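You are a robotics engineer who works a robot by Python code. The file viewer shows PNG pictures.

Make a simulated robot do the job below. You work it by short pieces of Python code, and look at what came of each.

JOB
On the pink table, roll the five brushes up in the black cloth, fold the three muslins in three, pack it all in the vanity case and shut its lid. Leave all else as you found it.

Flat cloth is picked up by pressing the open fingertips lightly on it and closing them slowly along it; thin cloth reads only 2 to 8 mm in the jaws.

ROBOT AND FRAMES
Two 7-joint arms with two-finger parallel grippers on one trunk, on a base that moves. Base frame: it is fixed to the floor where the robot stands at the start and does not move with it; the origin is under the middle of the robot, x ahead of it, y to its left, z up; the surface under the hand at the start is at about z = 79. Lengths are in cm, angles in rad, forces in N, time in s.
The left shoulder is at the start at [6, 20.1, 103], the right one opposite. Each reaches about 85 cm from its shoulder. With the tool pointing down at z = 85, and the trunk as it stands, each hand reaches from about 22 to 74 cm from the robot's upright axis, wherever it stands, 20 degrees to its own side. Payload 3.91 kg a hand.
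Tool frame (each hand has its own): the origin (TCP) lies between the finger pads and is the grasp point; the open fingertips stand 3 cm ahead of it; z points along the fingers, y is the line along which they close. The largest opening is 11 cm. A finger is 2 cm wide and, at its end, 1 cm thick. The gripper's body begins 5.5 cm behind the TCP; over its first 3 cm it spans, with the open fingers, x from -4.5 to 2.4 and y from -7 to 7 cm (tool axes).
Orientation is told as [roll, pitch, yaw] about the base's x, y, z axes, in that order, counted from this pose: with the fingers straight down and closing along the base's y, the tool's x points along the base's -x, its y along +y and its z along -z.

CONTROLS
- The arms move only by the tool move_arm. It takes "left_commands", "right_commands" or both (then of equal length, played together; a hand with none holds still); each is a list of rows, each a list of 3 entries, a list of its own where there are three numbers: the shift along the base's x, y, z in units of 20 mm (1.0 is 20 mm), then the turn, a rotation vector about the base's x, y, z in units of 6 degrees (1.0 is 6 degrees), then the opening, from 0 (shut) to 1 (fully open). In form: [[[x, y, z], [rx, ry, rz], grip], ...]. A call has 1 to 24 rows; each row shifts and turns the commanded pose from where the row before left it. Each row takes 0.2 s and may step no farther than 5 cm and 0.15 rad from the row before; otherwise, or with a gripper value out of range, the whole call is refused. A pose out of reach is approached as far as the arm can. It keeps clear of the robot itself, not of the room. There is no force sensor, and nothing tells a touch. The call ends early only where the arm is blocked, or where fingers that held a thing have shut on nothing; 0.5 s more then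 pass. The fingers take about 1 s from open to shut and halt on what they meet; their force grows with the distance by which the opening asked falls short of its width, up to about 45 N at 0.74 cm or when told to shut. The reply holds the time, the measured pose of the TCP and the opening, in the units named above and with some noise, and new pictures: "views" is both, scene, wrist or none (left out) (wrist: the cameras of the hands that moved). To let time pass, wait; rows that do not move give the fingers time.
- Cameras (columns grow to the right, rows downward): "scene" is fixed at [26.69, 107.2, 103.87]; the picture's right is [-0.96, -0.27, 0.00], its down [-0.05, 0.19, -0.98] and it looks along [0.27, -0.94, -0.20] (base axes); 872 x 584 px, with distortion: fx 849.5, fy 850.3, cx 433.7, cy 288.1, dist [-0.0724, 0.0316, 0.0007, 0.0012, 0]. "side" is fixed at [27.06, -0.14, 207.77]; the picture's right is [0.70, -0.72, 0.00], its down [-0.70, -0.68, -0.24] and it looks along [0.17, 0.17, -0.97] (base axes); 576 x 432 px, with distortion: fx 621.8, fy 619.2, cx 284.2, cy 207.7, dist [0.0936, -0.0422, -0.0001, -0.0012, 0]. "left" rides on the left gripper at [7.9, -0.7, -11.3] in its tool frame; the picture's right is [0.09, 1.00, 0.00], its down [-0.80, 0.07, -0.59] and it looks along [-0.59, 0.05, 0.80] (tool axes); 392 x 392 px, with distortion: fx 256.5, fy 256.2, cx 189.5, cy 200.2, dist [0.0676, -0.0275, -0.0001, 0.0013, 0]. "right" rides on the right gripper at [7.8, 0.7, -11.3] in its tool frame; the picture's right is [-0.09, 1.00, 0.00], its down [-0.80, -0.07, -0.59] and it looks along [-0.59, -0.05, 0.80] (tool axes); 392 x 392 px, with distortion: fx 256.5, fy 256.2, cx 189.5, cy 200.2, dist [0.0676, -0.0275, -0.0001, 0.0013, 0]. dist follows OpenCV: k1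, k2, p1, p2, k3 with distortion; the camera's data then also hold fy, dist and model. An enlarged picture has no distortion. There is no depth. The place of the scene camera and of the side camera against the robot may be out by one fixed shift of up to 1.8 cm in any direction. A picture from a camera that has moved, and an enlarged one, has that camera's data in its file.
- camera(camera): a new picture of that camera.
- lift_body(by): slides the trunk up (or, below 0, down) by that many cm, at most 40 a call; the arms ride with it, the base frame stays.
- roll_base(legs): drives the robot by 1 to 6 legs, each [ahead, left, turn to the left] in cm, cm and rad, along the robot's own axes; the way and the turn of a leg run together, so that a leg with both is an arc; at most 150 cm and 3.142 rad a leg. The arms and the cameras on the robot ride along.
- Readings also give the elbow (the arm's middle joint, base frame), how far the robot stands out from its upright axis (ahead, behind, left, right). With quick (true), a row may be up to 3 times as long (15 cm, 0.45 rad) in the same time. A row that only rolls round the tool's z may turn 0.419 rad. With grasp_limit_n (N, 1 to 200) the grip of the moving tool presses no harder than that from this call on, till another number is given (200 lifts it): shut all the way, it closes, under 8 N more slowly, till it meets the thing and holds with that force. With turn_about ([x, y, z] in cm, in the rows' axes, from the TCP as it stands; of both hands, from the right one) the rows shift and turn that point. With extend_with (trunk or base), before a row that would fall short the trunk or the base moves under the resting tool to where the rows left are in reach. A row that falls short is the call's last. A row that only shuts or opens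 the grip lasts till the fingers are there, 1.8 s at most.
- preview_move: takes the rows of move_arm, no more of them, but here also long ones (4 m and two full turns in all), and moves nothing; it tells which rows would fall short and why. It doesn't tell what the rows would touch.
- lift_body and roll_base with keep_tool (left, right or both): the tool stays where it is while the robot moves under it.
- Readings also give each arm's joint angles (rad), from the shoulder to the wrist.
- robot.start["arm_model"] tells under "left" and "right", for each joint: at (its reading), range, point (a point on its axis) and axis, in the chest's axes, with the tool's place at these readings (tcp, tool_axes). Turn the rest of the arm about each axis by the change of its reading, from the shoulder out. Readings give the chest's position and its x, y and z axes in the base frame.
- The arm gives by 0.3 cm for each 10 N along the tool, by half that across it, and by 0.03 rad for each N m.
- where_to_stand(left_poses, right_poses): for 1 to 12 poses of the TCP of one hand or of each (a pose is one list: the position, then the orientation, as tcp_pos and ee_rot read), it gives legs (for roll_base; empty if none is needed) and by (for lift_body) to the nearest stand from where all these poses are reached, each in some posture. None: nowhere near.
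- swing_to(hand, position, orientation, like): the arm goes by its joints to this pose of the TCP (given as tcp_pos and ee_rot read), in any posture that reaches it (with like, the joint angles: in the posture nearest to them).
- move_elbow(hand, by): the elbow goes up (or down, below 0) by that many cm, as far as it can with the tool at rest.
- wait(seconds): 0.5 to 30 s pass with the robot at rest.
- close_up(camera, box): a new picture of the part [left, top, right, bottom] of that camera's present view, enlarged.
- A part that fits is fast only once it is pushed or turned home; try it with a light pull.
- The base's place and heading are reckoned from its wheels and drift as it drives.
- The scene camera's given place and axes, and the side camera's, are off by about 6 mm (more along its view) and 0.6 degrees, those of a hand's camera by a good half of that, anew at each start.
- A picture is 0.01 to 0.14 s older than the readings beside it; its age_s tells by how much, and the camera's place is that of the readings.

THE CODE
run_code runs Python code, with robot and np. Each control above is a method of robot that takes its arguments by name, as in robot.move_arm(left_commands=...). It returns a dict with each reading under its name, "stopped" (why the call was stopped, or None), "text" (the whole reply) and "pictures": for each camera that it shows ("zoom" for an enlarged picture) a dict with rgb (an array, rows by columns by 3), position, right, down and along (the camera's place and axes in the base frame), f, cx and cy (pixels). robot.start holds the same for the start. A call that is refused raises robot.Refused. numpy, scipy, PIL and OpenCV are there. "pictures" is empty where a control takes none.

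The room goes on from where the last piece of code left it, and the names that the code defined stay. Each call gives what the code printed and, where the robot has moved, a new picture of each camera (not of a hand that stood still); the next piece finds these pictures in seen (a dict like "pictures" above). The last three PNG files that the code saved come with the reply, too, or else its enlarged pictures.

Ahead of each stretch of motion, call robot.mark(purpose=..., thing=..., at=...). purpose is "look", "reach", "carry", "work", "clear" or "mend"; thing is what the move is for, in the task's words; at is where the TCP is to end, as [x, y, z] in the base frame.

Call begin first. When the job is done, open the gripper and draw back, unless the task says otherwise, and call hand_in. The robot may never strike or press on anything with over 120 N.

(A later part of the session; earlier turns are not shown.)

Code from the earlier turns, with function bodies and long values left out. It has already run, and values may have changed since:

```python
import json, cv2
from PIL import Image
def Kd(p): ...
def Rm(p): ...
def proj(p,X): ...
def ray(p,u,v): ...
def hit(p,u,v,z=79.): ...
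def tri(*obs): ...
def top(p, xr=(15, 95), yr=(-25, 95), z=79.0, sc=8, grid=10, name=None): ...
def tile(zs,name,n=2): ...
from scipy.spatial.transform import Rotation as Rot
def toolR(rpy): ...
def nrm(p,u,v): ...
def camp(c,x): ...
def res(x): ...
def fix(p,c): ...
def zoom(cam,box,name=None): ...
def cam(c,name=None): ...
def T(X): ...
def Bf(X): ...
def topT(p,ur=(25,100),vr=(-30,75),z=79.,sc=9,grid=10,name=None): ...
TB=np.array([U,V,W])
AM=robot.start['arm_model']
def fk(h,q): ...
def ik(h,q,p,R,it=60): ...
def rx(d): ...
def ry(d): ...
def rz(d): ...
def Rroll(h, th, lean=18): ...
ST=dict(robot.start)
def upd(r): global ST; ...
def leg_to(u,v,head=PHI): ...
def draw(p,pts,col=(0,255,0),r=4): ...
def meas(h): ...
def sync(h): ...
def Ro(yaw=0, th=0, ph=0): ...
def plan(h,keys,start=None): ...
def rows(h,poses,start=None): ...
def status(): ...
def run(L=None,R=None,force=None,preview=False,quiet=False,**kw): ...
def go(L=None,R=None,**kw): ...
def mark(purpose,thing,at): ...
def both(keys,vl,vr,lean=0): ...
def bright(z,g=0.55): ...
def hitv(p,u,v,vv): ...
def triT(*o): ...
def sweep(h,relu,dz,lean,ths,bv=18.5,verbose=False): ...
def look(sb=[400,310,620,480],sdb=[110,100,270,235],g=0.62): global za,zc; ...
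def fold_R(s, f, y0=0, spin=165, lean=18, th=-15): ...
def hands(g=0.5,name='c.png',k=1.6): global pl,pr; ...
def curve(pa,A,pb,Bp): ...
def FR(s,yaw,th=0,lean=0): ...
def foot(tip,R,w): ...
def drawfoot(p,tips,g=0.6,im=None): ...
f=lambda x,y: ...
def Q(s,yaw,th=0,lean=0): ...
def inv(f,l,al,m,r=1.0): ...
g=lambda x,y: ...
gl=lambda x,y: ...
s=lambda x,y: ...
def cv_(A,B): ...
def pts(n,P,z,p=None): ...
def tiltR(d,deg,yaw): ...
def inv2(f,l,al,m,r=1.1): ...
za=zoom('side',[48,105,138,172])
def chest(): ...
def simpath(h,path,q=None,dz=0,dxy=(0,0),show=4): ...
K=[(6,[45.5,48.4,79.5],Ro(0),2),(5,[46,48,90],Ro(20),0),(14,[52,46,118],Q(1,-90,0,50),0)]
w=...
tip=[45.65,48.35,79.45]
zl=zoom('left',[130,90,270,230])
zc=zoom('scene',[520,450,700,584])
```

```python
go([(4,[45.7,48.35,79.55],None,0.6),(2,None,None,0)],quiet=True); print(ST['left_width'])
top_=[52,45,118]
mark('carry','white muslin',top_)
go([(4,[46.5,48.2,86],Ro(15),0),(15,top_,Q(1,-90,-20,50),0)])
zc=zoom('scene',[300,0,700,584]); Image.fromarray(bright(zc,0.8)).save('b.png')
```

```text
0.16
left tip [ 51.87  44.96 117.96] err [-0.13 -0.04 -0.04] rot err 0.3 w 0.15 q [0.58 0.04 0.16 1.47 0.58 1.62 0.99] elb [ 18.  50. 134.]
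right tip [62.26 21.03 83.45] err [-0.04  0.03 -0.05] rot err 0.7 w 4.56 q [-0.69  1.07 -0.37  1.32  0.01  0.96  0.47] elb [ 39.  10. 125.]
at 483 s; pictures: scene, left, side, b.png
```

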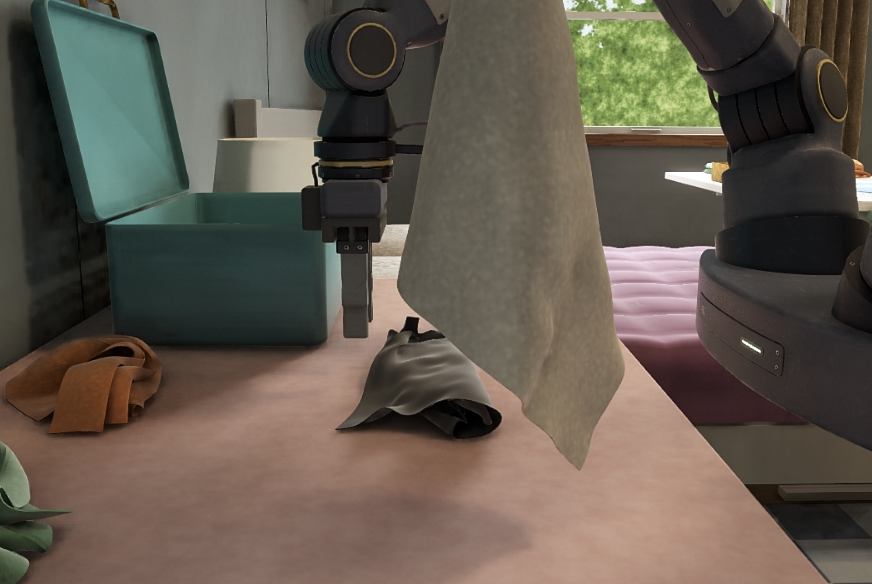

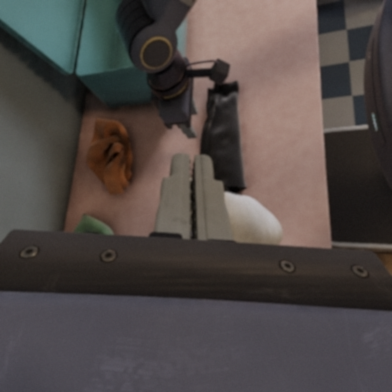

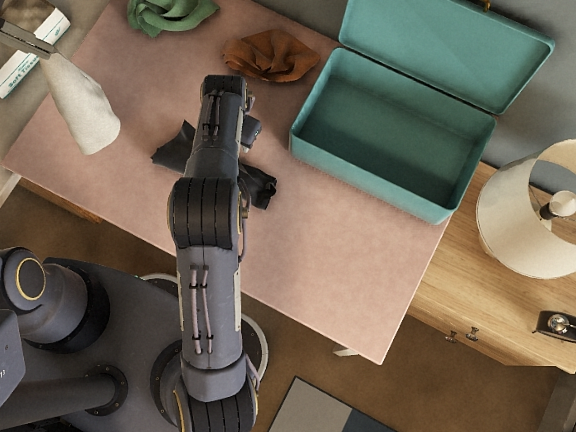

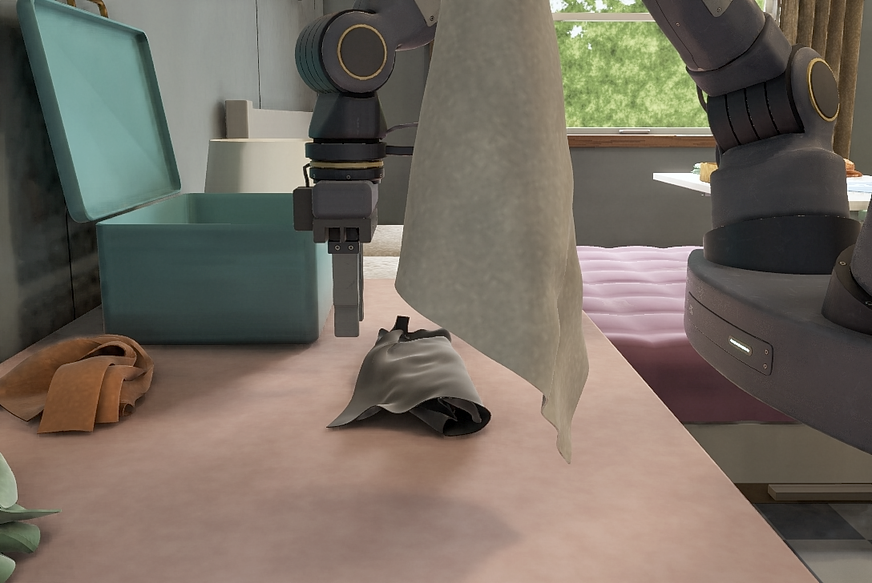

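```python
upd(robot.wait(seconds=1.5))
zl=zoom('left',[150,130,310,270]); 
za=zoom('side',[20,40,170,170]); zc=cam('scene')
tile([cv2.resize(bright(zl,0.9),(583,583),interpolation=cv2.INTER_CUBIC),bright(za,0.9)],'a.png')
Image.fromarray(bright(zc,0.8)).save('b.png')
pr=cam('right'); Image.fromarray(bright(pr,0.7)).save('c.png')
```

```text
at 489 s; pictures: scene, side, a.png, b.png, c.png
```

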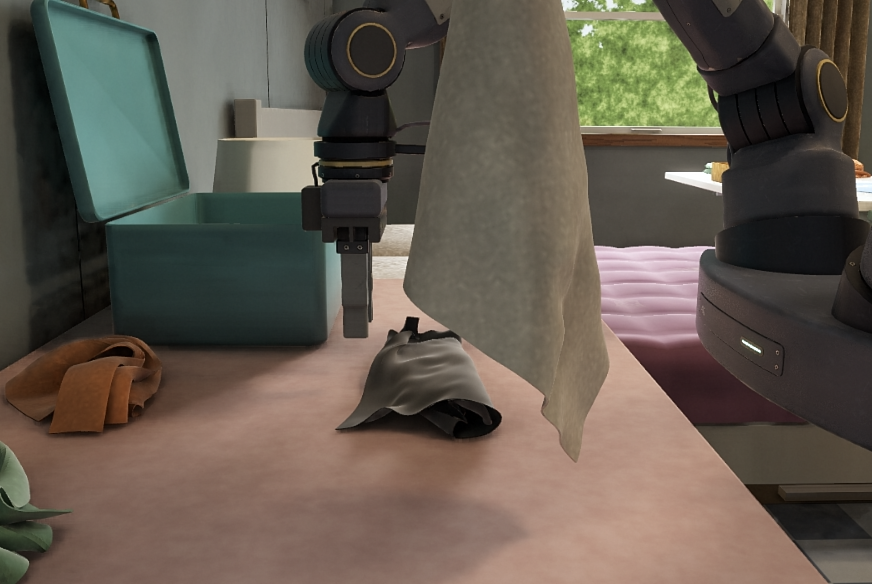

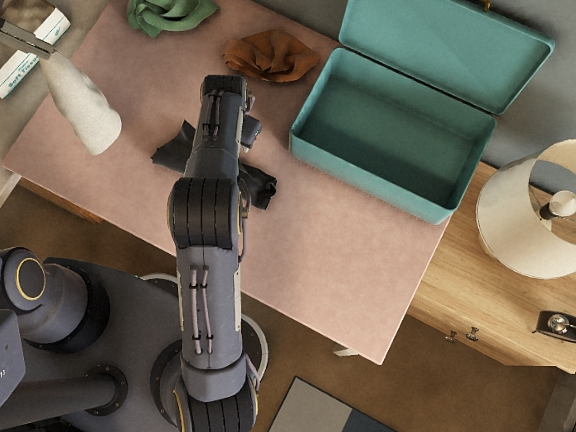

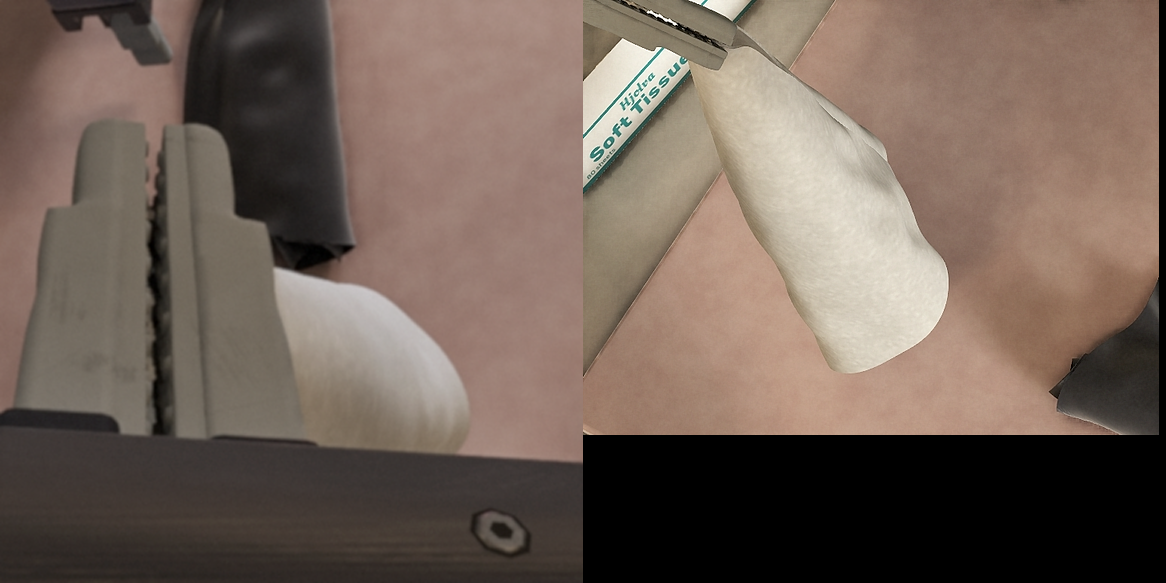

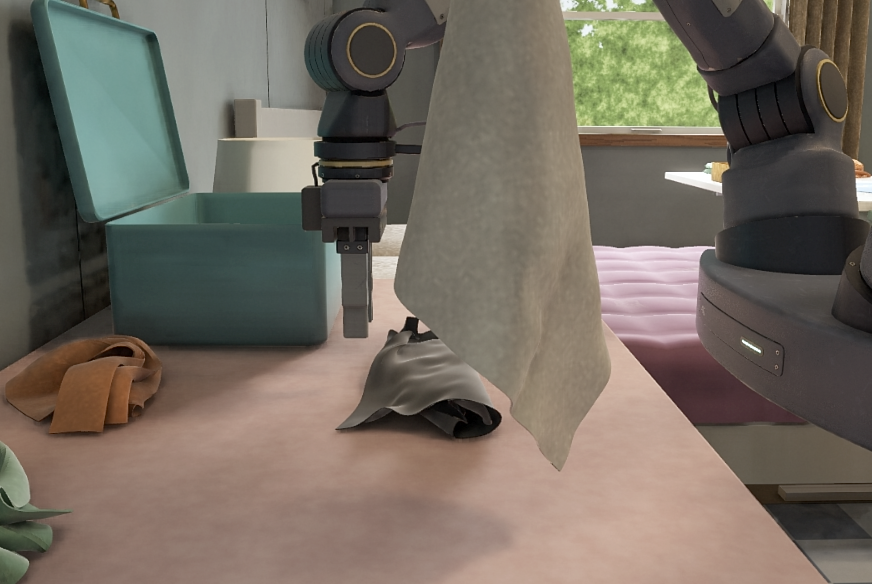

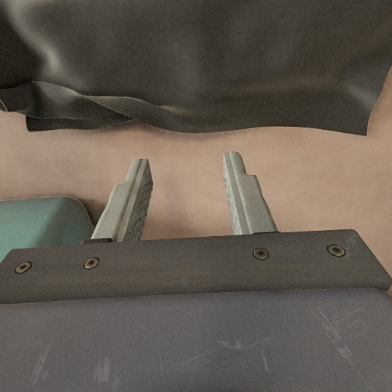

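```python
K=[(4,[61.5,22,90],Ro(-15),3.5),(12,[58,29,96],Q(-1,-90,8,70),3.0)]
q,w=simpath('right',plan('right',K)); print(w)
mark('reach','white muslin',[58,29,96])
go(None,K)
pr=cam('right'); 
zr=zoom('right',[110,0,290,180])
tile([cv2.resize(bright(pr,0.8)[::-1,::-1],(784,784),interpolation=cv2.INTER_CUBIC),cv2.resize(bright(zr,0.8)[::-1,::-1],(784,784),interpolation=cv2.INTER_CUBIC)],'c.png')
```

```text
3 [62. 22. 90.] q [-0.82  0.97 -0.45  1.3   0.05  1.11  0.74] e 0.001 elb [ 37.   9. 127.] wr [ 61.  22. 113.]
7 [60. 24. 93.] q [-0.63  0.92 -0.35  1.24  0.39  1.24  0.92] e 0.000 elb [ 39.   4. 127.] wr [ 65.  16. 114.]
11 [59. 27. 95.] q [-0.47  0.86 -0.24  1.41  0.77  1.15  1.04] e 0.000 elb [ 40.  -0. 127.] wr [ 65.  10. 110.]
15 [58. 29. 96.] q [-0.29  0.81 -0.07  1.7   1.26  0.96  0.96] e 0.000 elb [ 41.  -5. 127.] wr [ 59.   7. 104.]
0.7661972835398594
left tip [ 51.88  44.93 117.97] err [-0.12 -0.07 -0.03] rot err 0.2 w 0.15 q [0.58 0.04 0.16 1.47 0.58 1.63 0.98] elb [ 18.  51. 134.]
right tip [57.93 29.   95.97] err [-0.07  0.   -0.03] rot err 0.4 w 3.17 q [-0.27  0.83 -0.08  1.68  1.25  1.    0.96] elb [ 41.  -4. 127.]
at 493 s; pictures: scene, right, side, c.png
```

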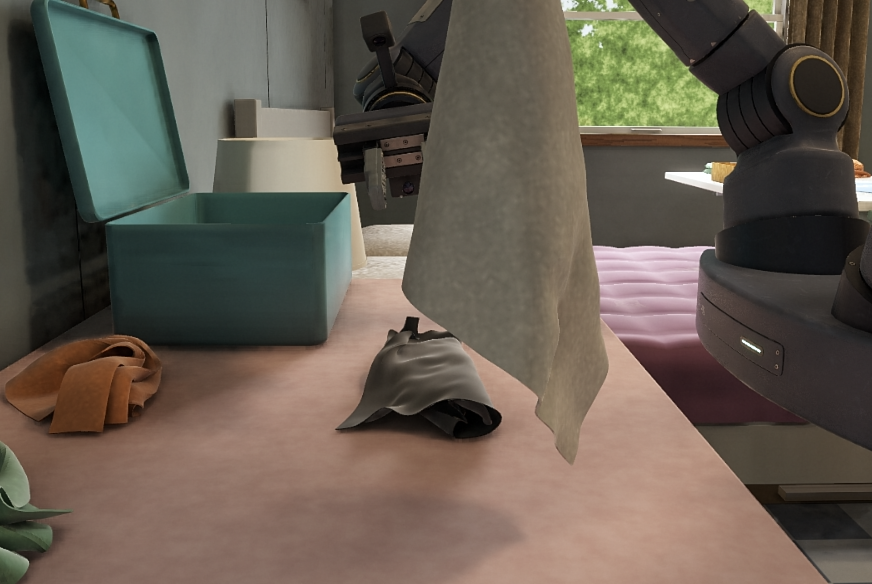

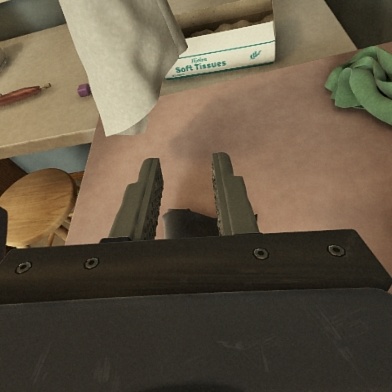

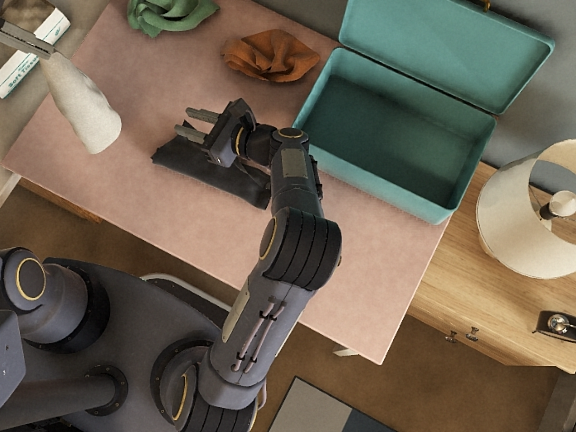

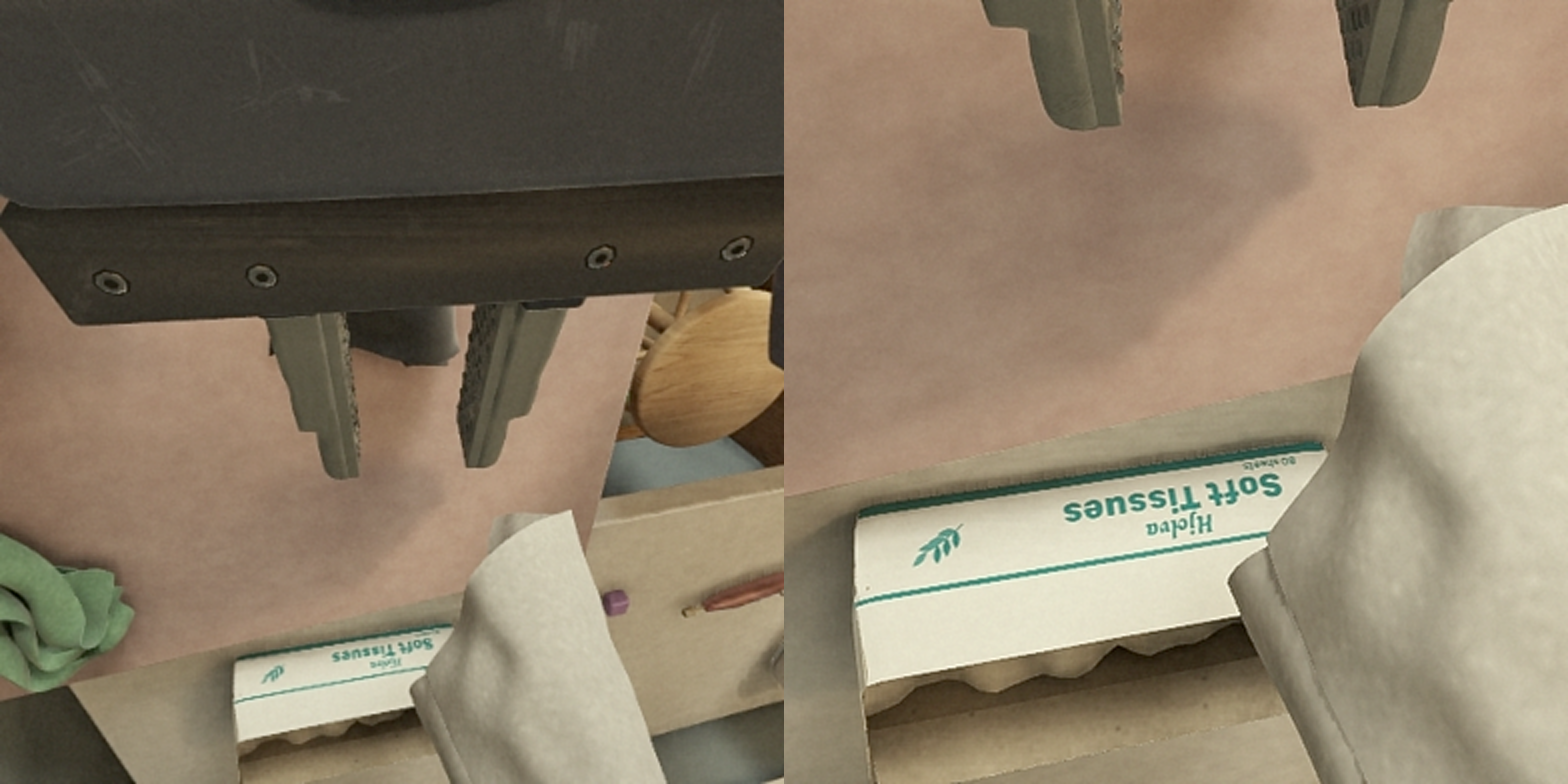

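```python
ims=[];S=[]
for i in range(3):
    zr=zoom('right',[130,0,230,100]); za=zoom('side',[70,65,145,125]); S.append((zr,za))
    ims.append(np.vstack([cv2.resize(bright(zr,0.9),(576,576),interpolation=cv2.INTER_CUBIC),bright(za,1.2)]))
Image.fromarray(np.hstack(ims)).save('a.png')
zc=zoom('scene',[330,200,530,380]); Image.fromarray(bright(zc,0.8)).save('b.png')
```

```text
at 493 s; pictures: a.png, b.png
```

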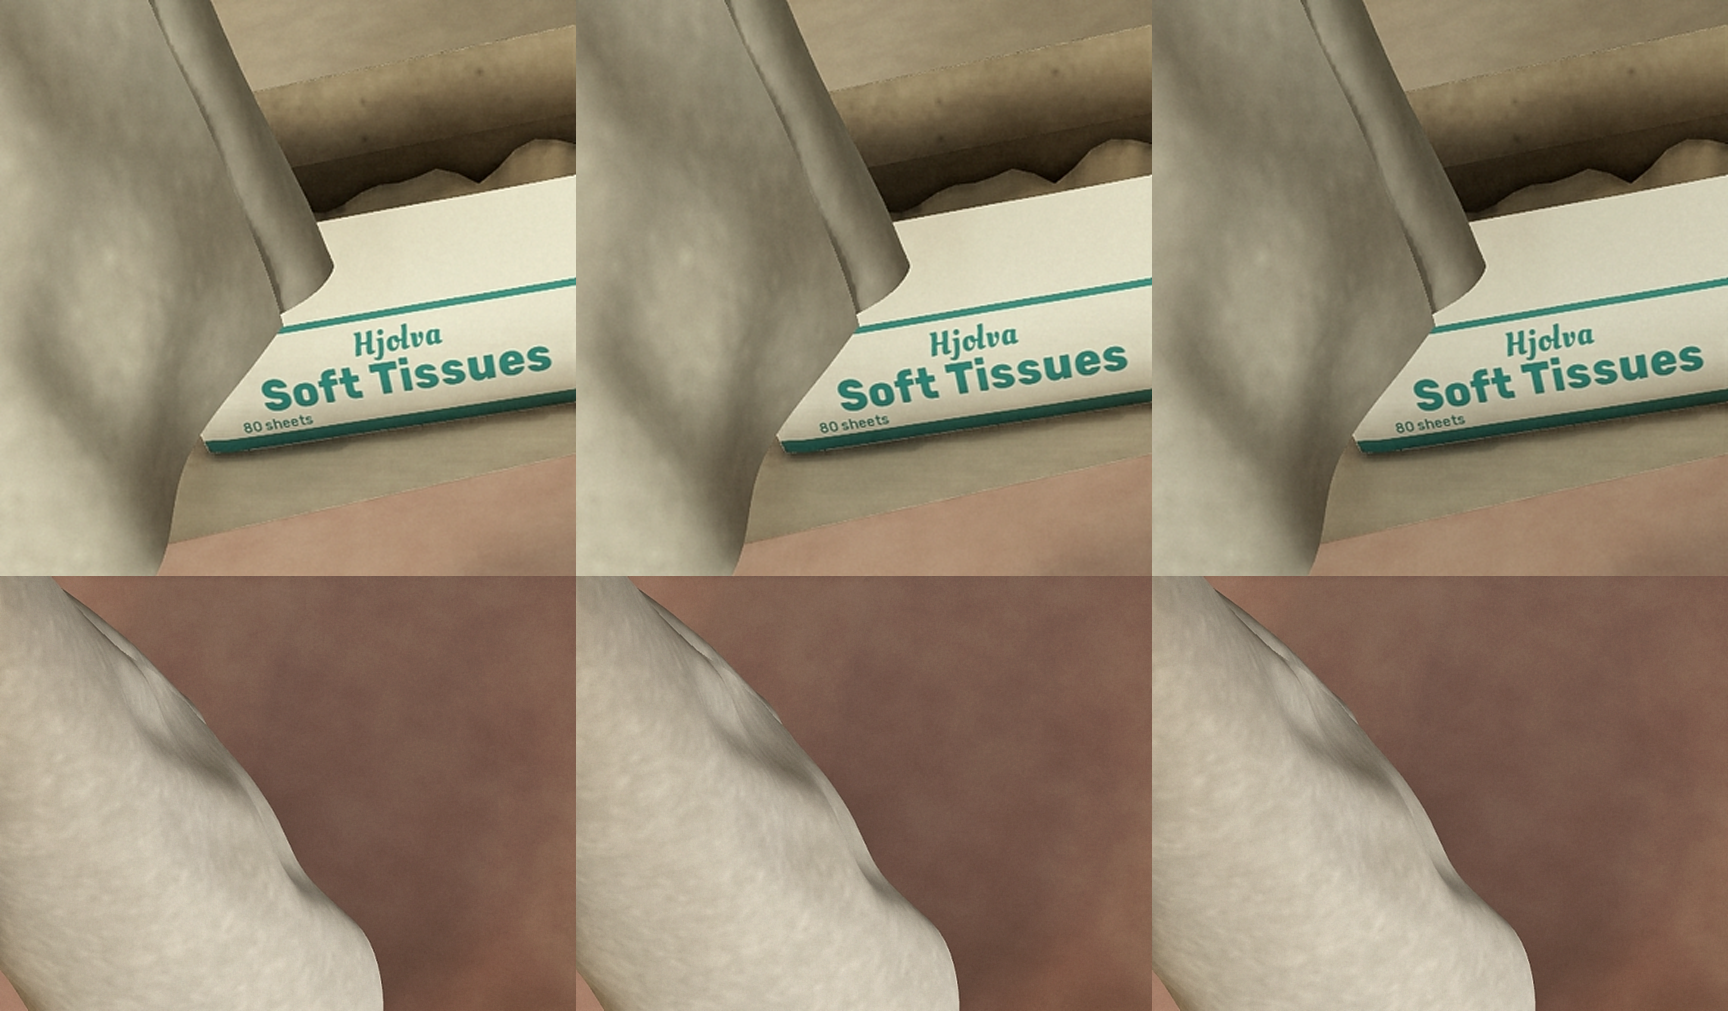

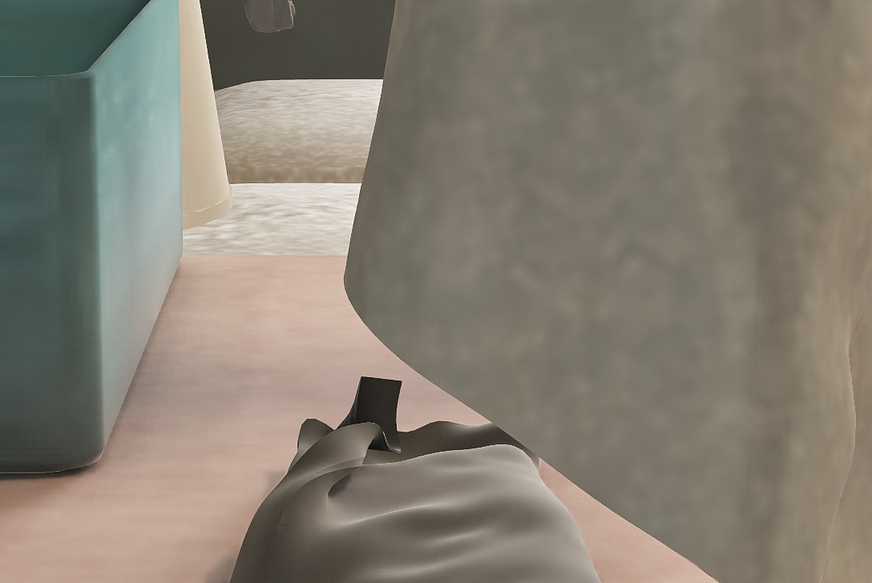

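```python
zr,za=S[2]; k=392/576
Gp=meas('left')[0]
o,rr=ray(zr,280*k,335*k); o=T(o); rr=T(rr); rr/=np.linalg.norm(rr)
im=bright(za,1.2).copy()
for t in np.arange(24,38,1.):
    X=o+rr*t; uv=proj(za,[Bf(X)])[0]; print(t,X,'dist from grip %.1f'%np.linalg.norm(X-Gp),uv)
    cv2.circle(im,tuple(uv.astype(int)),2,(255,0,0),-1)
o2,r2=ray(zr,333*k,265*k); o2=T(o2); r2=T(r2); r2/=np.linalg.norm(r2)
for t in np.arange(24,40,1.):
    X=o2+r2*t; uv=proj(za,[Bf(X)])[0]; cv2.circle(im,tuple(uv.astype(int)),2,(0,0,255),-1)
Image.fromarray(im).resize((1152,870),Image.BICUBIC).save('a.png')
print('silhouette 2',triT((zr,333*k,265*k),(zc,345,285)))
pc=cam('scene'); pr=cam('right'); Image.fromarray(bright(pr,0.8)).resize((784,784),Image.BICUBIC).save('c.png')
print('D',triT((pc,573,463),(pr,143,133)))
```

```text
24.0 [57.66 39.53 97.25] dist from grip 22.2 [460.64 215.88]
25.0 [57.55 40.41 96.79] dist from grip 22.4 [433.64 212.49]
26.0 [57.43 41.29 96.33] dist from grip 22.6 [406.89 209.13]
27.0 [57.31 42.17 95.87] dist from grip 22.9 [380.36 205.81]
28.0 [57.2  43.05 95.41] dist from grip 23.3 [354.07 202.51]
29.0 [57.08 43.93 94.95] dist from grip 23.6 [328.   199.24]
30.0 [56.97 44.81 94.49] dist from grip 24.0 [302.15 196.  ]
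31.0 [56.85 45.69 94.03] dist from grip 24.5 [276.53 192.78]
32.0 [56.73 46.57 93.57] dist from grip 24.9 [251.12 189.6 ]
33.0 [56.62 47.45 93.11] dist from grip 25.4 [225.92 186.44]
34.0 [56.5  48.33 92.65] dist from grip 26.0 [200.94 183.3 ]
35.0 [56.38 49.21 92.19] dist from grip 26.5 [176.17 180.2 ]
36.0 [56.27 50.1  91.73] dist from grip 27.1 [151.6  177.11]
37.0 [56.15 50.98 91.27] dist from grip 27.7 [127.24 174.06]
silhouette 2 (array([57.75, 49.91, 92.94]), [0.05, 0.05])
D (array([48.24, 49.11, 82.74]), [0.05, 0.05])
at 493 s; pictures: a.png, c.png
```

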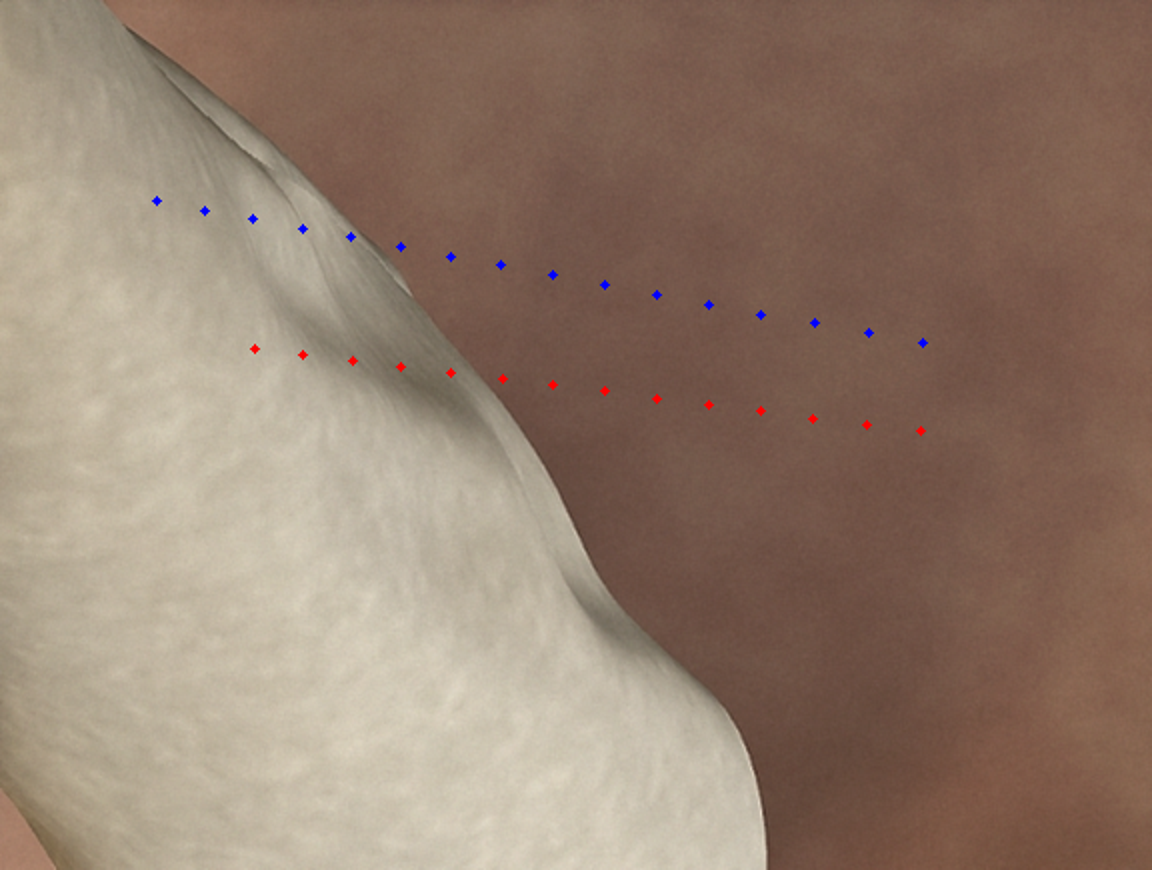

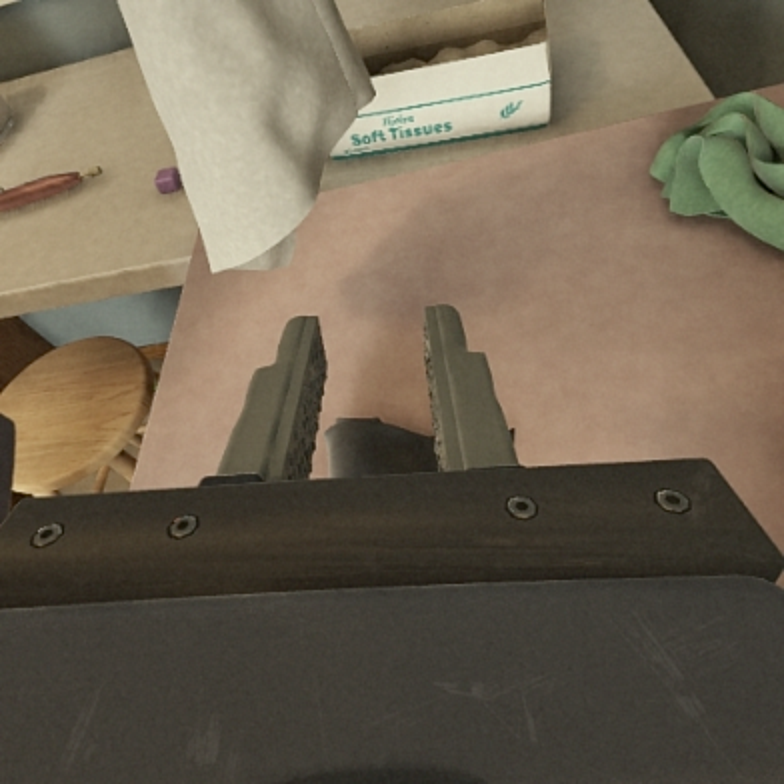

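```python
for Rf in (Ro(-70,-25,-15),Ro(-70,-20,-25),Ro(-70,-10,-25),Ro(-80,-15,-35)):
    KL=[(11,[52,45,117.5],Ro(10,-25,15),0),(11,[52,45,117],Rf,0)]
    P=plan('left',KL); q,w=simpath('left',P,show=0); print(q.round(2),round(w,2), max(np.linalg.norm(Rot.from_matrix(a[1]@b[1].T).as_rotvec()) for a,b in zip(P[1:],P[:-1])))
```

```text
[ 0.24 -0.18  0.52  1.72 -0.62  1.32 -0.87] 0.34 0.14080294619367198
[ 0.2  -0.05  0.63  1.68 -0.82  1.52 -0.72] 0.34 0.14080294619367198
[ 0.16  0.07  0.62  1.55 -0.82  1.71 -0.79] 0.3 0.14298760192243487
[ 0.12  0.08  0.67  1.65 -0.99  1.74 -0.8 ] 0.27 0.1622146501182709
at 493 s; pictures: none, as the robot has not moved
```

```python
mark('reach','white muslin',[49,30,96])
go([(12,[52,45,117.5],Ro(10,-25,15),0),(12,[52,45,117],Ro(-70,-20,-22),0)],[(24,[49,30,96],Q(-1,-90,-3,76),3.0)])
```

```text
left tip [ 51.81  44.89 117.  ] err [-0.19 -0.11  0.  ] rot err 0.2 w 0.15 q [ 0.22 -0.02  0.67  1.66 -0.8   1.52 -0.71] elb [ 16.  50. 135.]
right tip [48.9  30.01 96.  ] err [-0.1   0.01  0.  ] rot err 0.4 w 3.17 q [-0.21  0.75  0.06  2.06  1.57  0.89  0.36] elb [ 39.  -6. 128.]
at 499 s; pictures: scene, right, left, side
```

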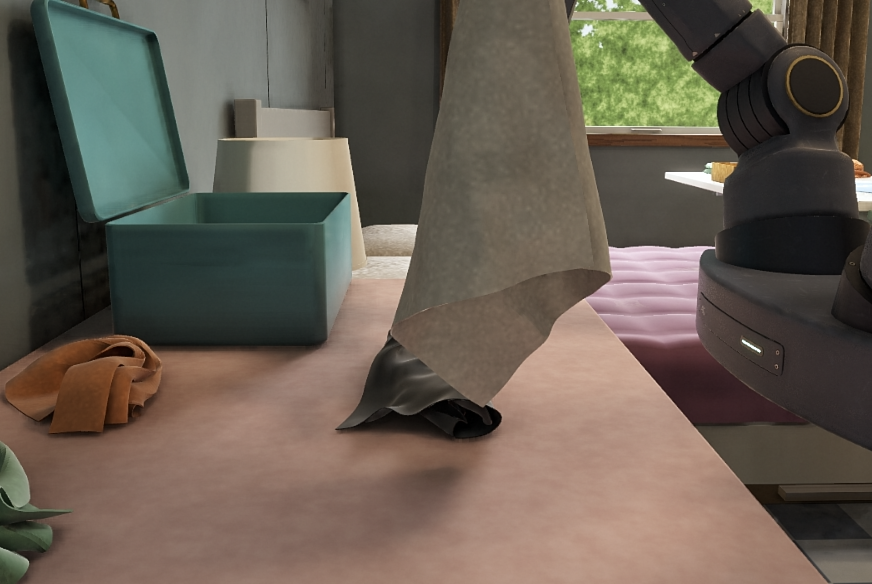

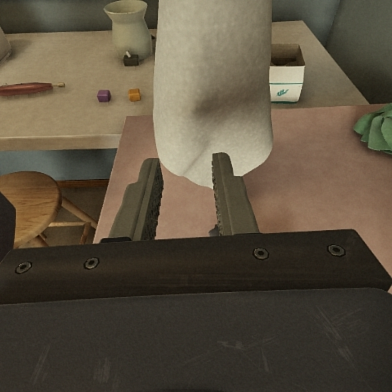

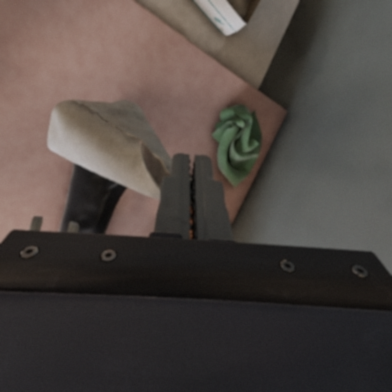

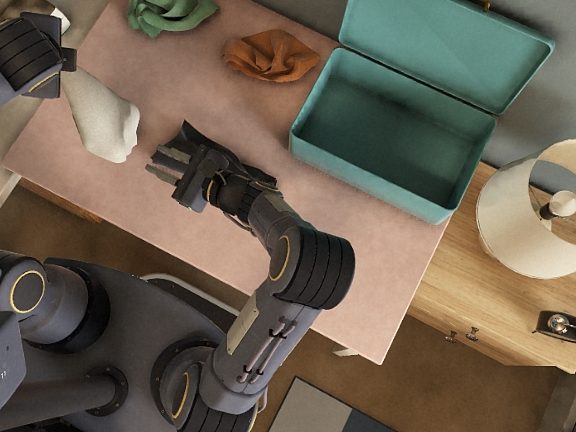

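```python
def look2(rb=[110,0,290,180],sb=[20,40,170,170],cb=None):
    global zr,za,zc
    zr=zoom('right',rb); za=zoom('side',sb)
    Image.fromarray(bright(zr,0.85)).resize((784,784),Image.BICUBIC).save('c.png'); Image.fromarray(bright(za,1.0)).resize((1152,870),Image.BICUBIC).save('a.png')
    zc=zoom('scene',cb) if cb else cam('scene'); Image.fromarray(bright(zc,0.8)).save('b.png')
look2()
```

```text
at 504 s; pictures: c.png, a.png, b.png
```

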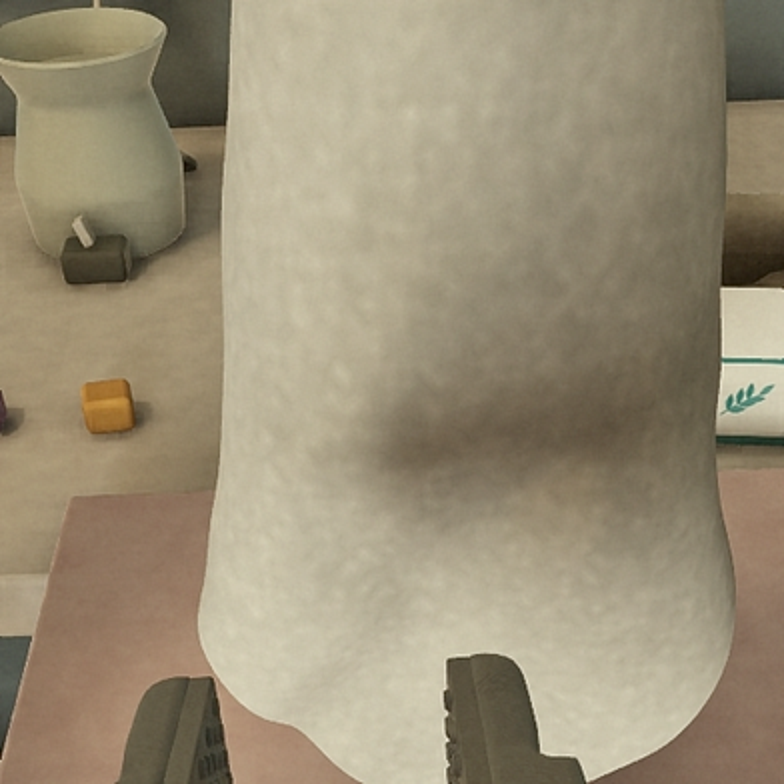

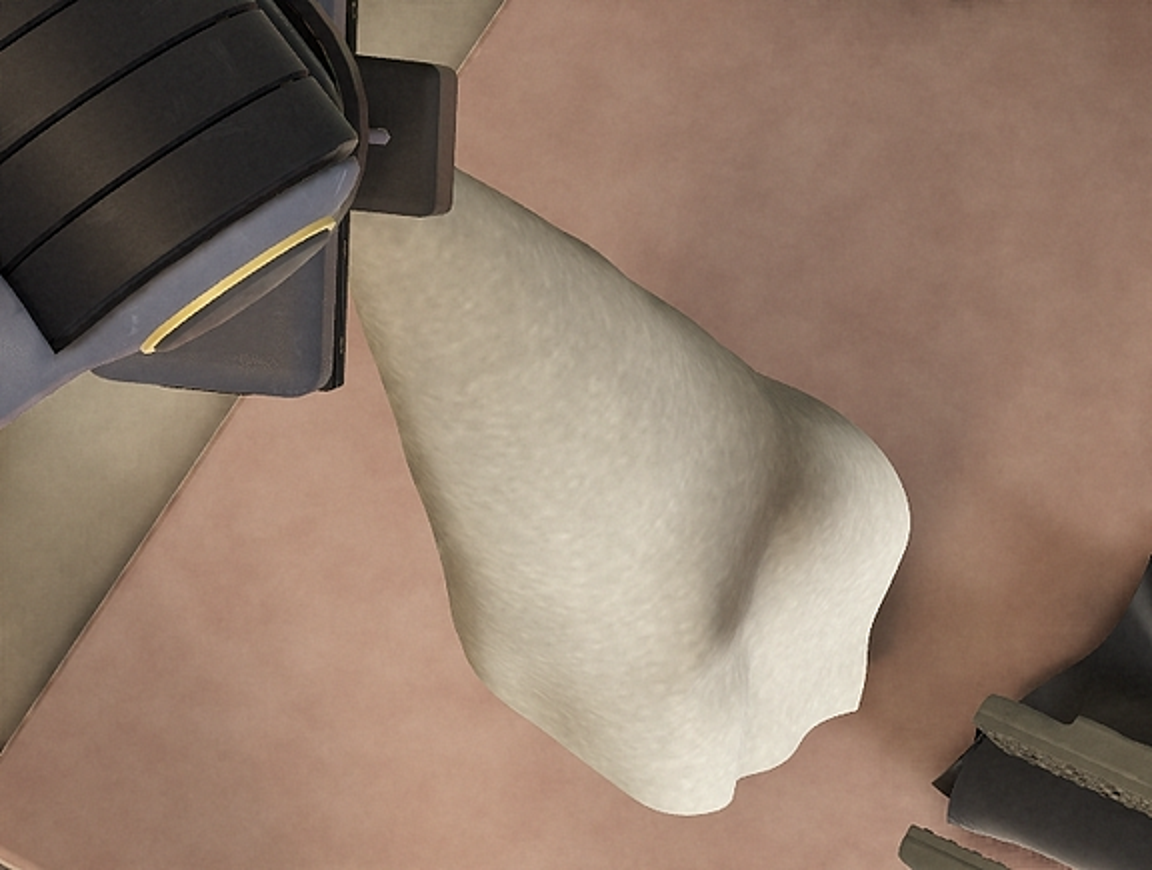

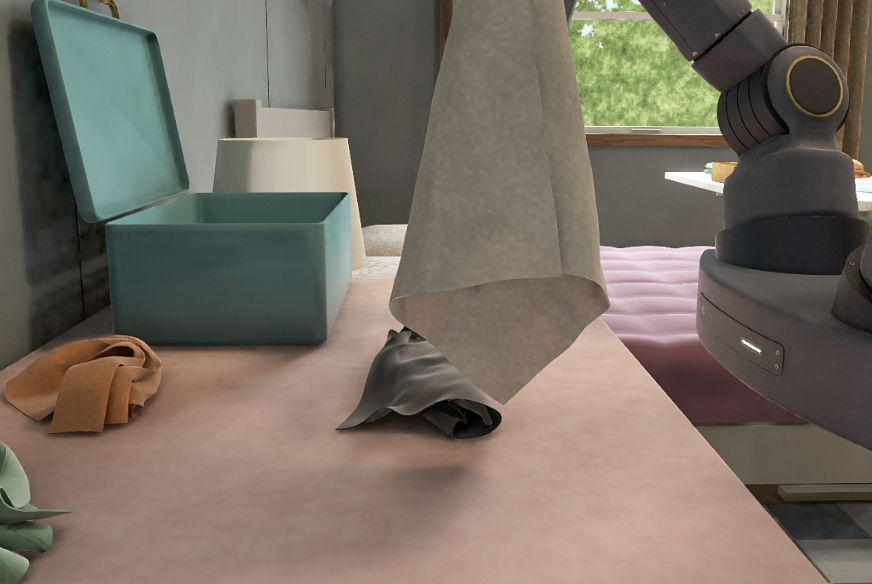

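```python
zl=zoom('left',[35,80,175,220]); zc=zoom('scene',[370,210,640,420])
Image.fromarray(bright(zl,0.7)).resize((784,784),Image.BICUBIC).save('c.png'); Image.fromarray(bright(zc,0.8)).save('b.png')
```

```text
at 504 s; pictures: c.png, b.png
```

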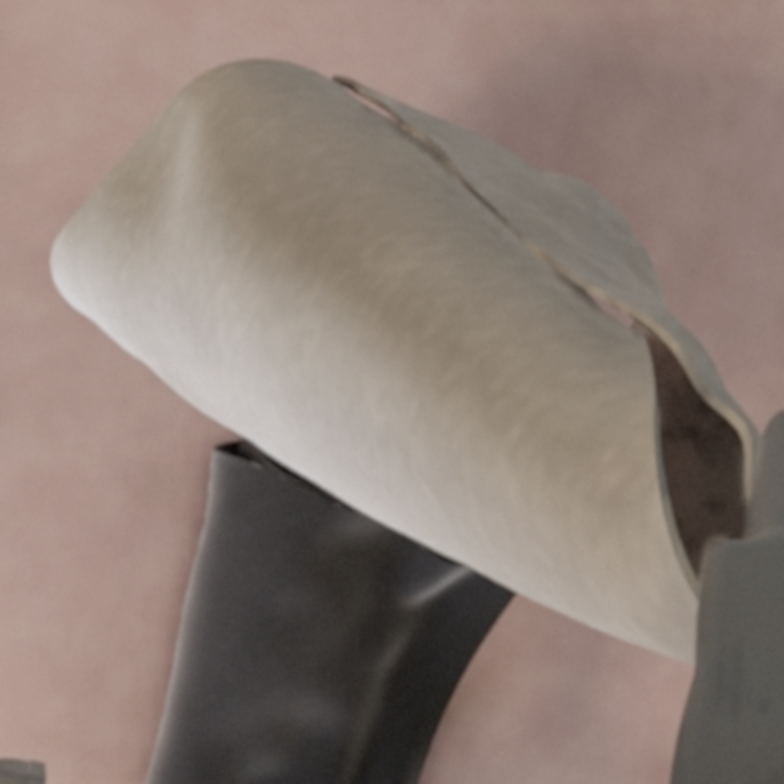

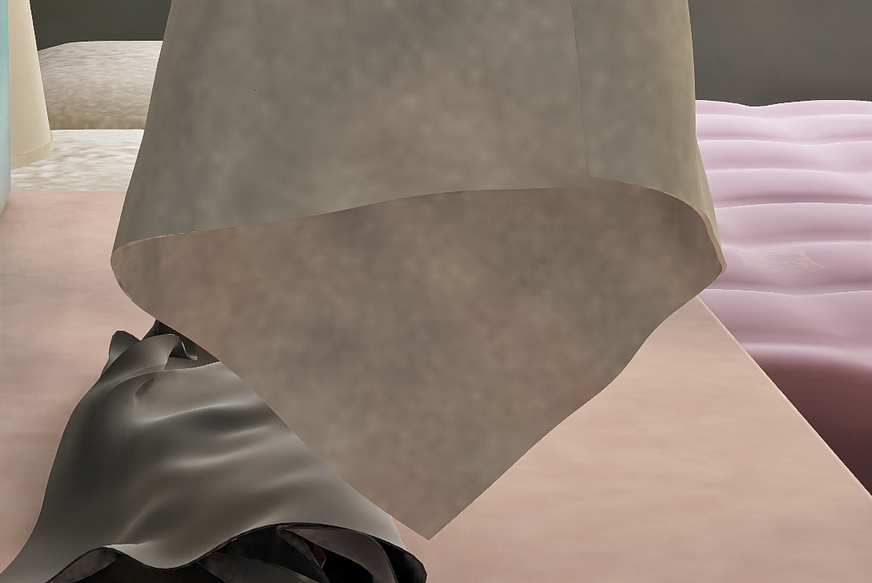

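```python
go([(10,[52,46,117],Ro(-5,-15,0),0)])
upd(robot.wait(seconds=1.0))
```

```text
left tip [ 51.85  45.95 117.01] err [-0.15 -0.05  0.01] rot err 0.1 w 0.15 q [ 0.35 -0.07  0.49  1.52 -0.35  1.45  0.02] elb [ 15.  49. 135.]
right tip [48.9  30.02 96.01] err [-0.1   0.02  0.01] rot err 0.4 w 3.17 q [-0.21  0.75  0.06  2.06  1.57  0.89  0.36] elb [ 39.  -6. 128.]
at 508 s; pictures: scene, left, side
```

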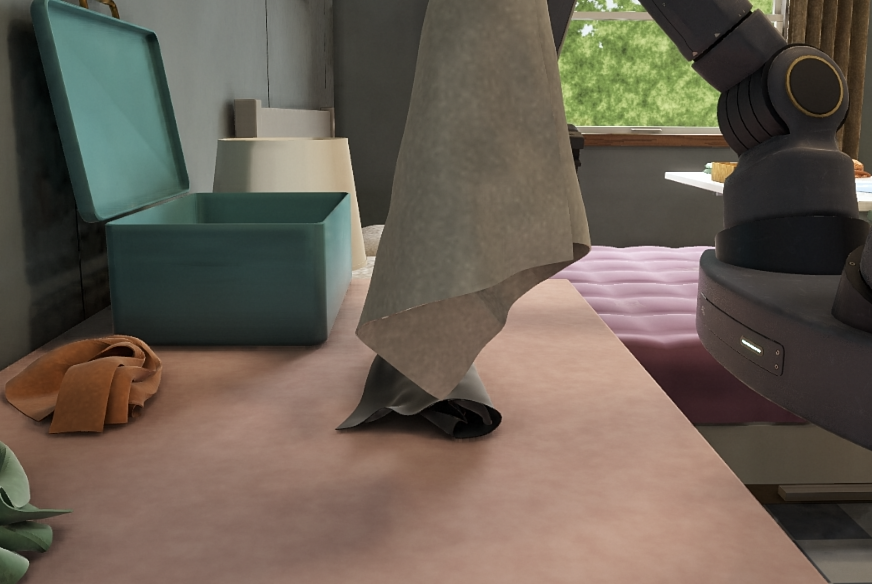

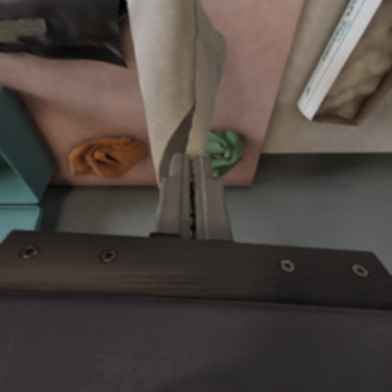

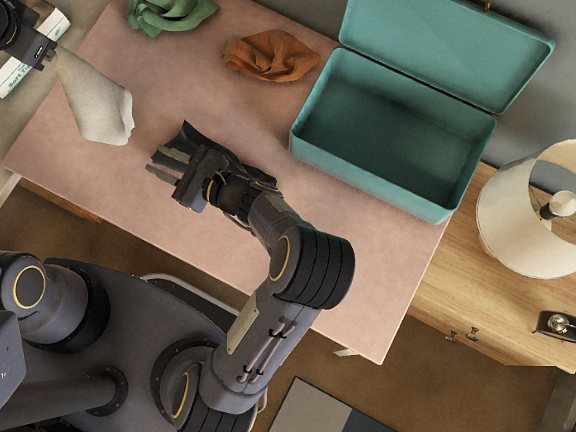

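```python
look2(cb=[370,190,640,420])
pl=cam('left')
```

```text
at 508 s; pictures: c.png, a.png, b.png
```

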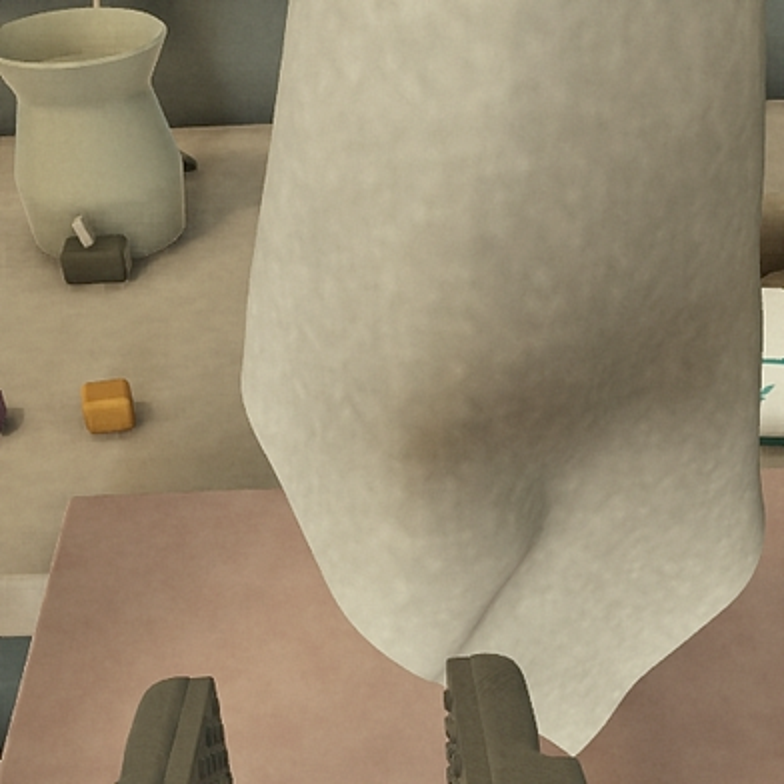

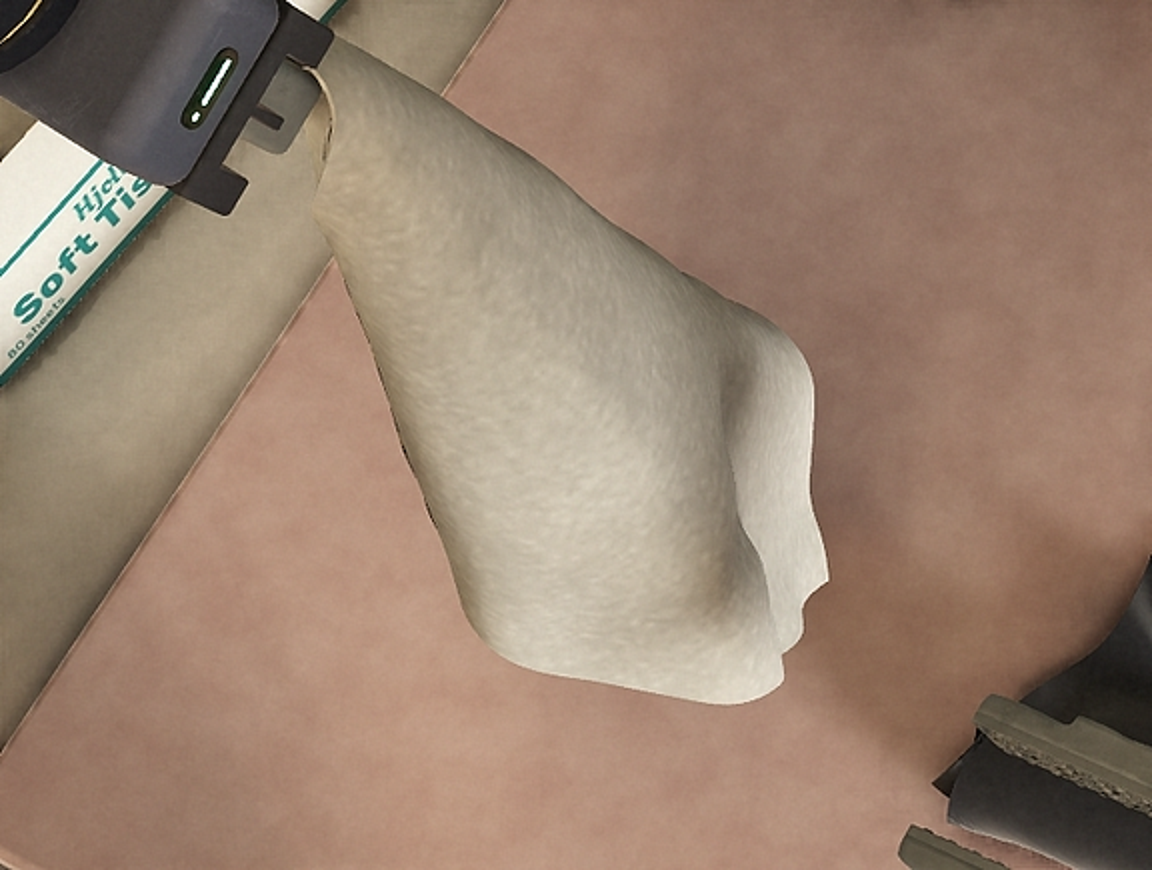

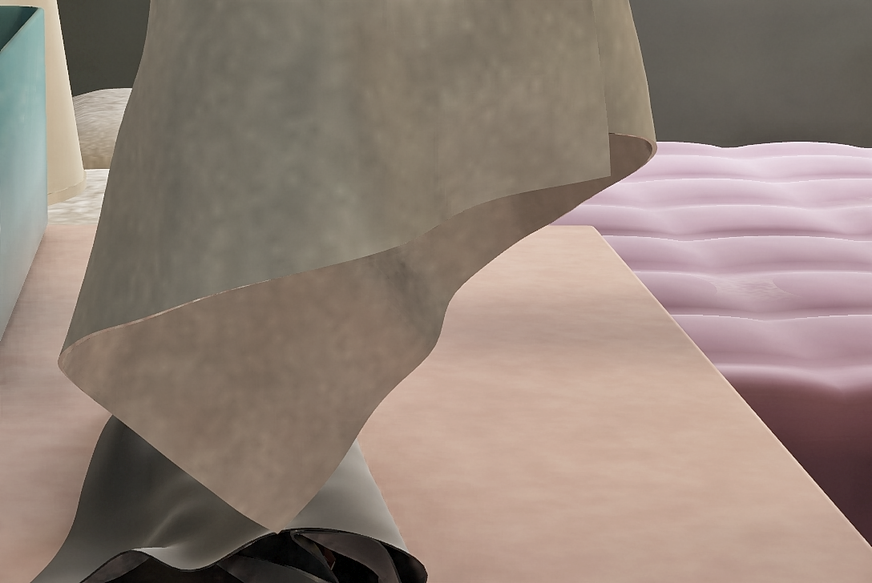

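```python
zl=zoom('left',[100,0,280,180]); Image.fromarray(bright(zl,0.7)).resize((784,784),Image.BICUBIC).save('c.png')
Gp=meas('left')[0]
o,rr=ray(zc,611,177); o=T(o); rr=T(rr); rr/=np.linalg.norm(rr)
for t in np.arange(44,56,1.5):
    X=o+rr*t; print(t,X,'d %.1f'%np.linalg.norm(X-Gp),proj(zl,[Bf(X)])[0]*2,proj(za,[Bf(X)])[0]*2)
print('D',triT((zc,277,532),(zr,577/2,755/2),(za,829/2,580/2)))
print('sil',triT((zc,656,150),(zr,241/2,385/2)))
```

```text
44.0 [48.94 50.98 94.61] d 23.2 [599.17 -10.1 ] [337.24 482.55]
45.5 [48.68 49.52 94.36] d 23.2 [539.9  -26.03] [378.1  515.37]
47.0 [48.42 48.06 94.12] d 23.3 [480.41 -42.01] [418.94 548.17]
48.5 [48.16 46.61 93.87] d 23.4 [420.7  -58.06] [459.78 580.97]
50.0 [47.9  45.15 93.63] d 23.7 [360.77 -74.16] [500.6  613.76]
51.5 [47.63 43.69 93.38] d 24.1 [300.63 -90.32] [541.41 646.54]
53.0 [47.37 42.24 93.14] d 24.6 [ 240.26 -106.55] [582.21 679.31]
54.5 [47.11 40.78 92.89] d 25.1 [ 179.66 -122.83] [623.   712.07]
D (array([55.46, 41.31, 83.76]), [0.02, 0.06, 0.05])
sil (array([46.63, 43.81, 94.04]), [0.02, 0.02])
at 508 s; pictures: c.png
```

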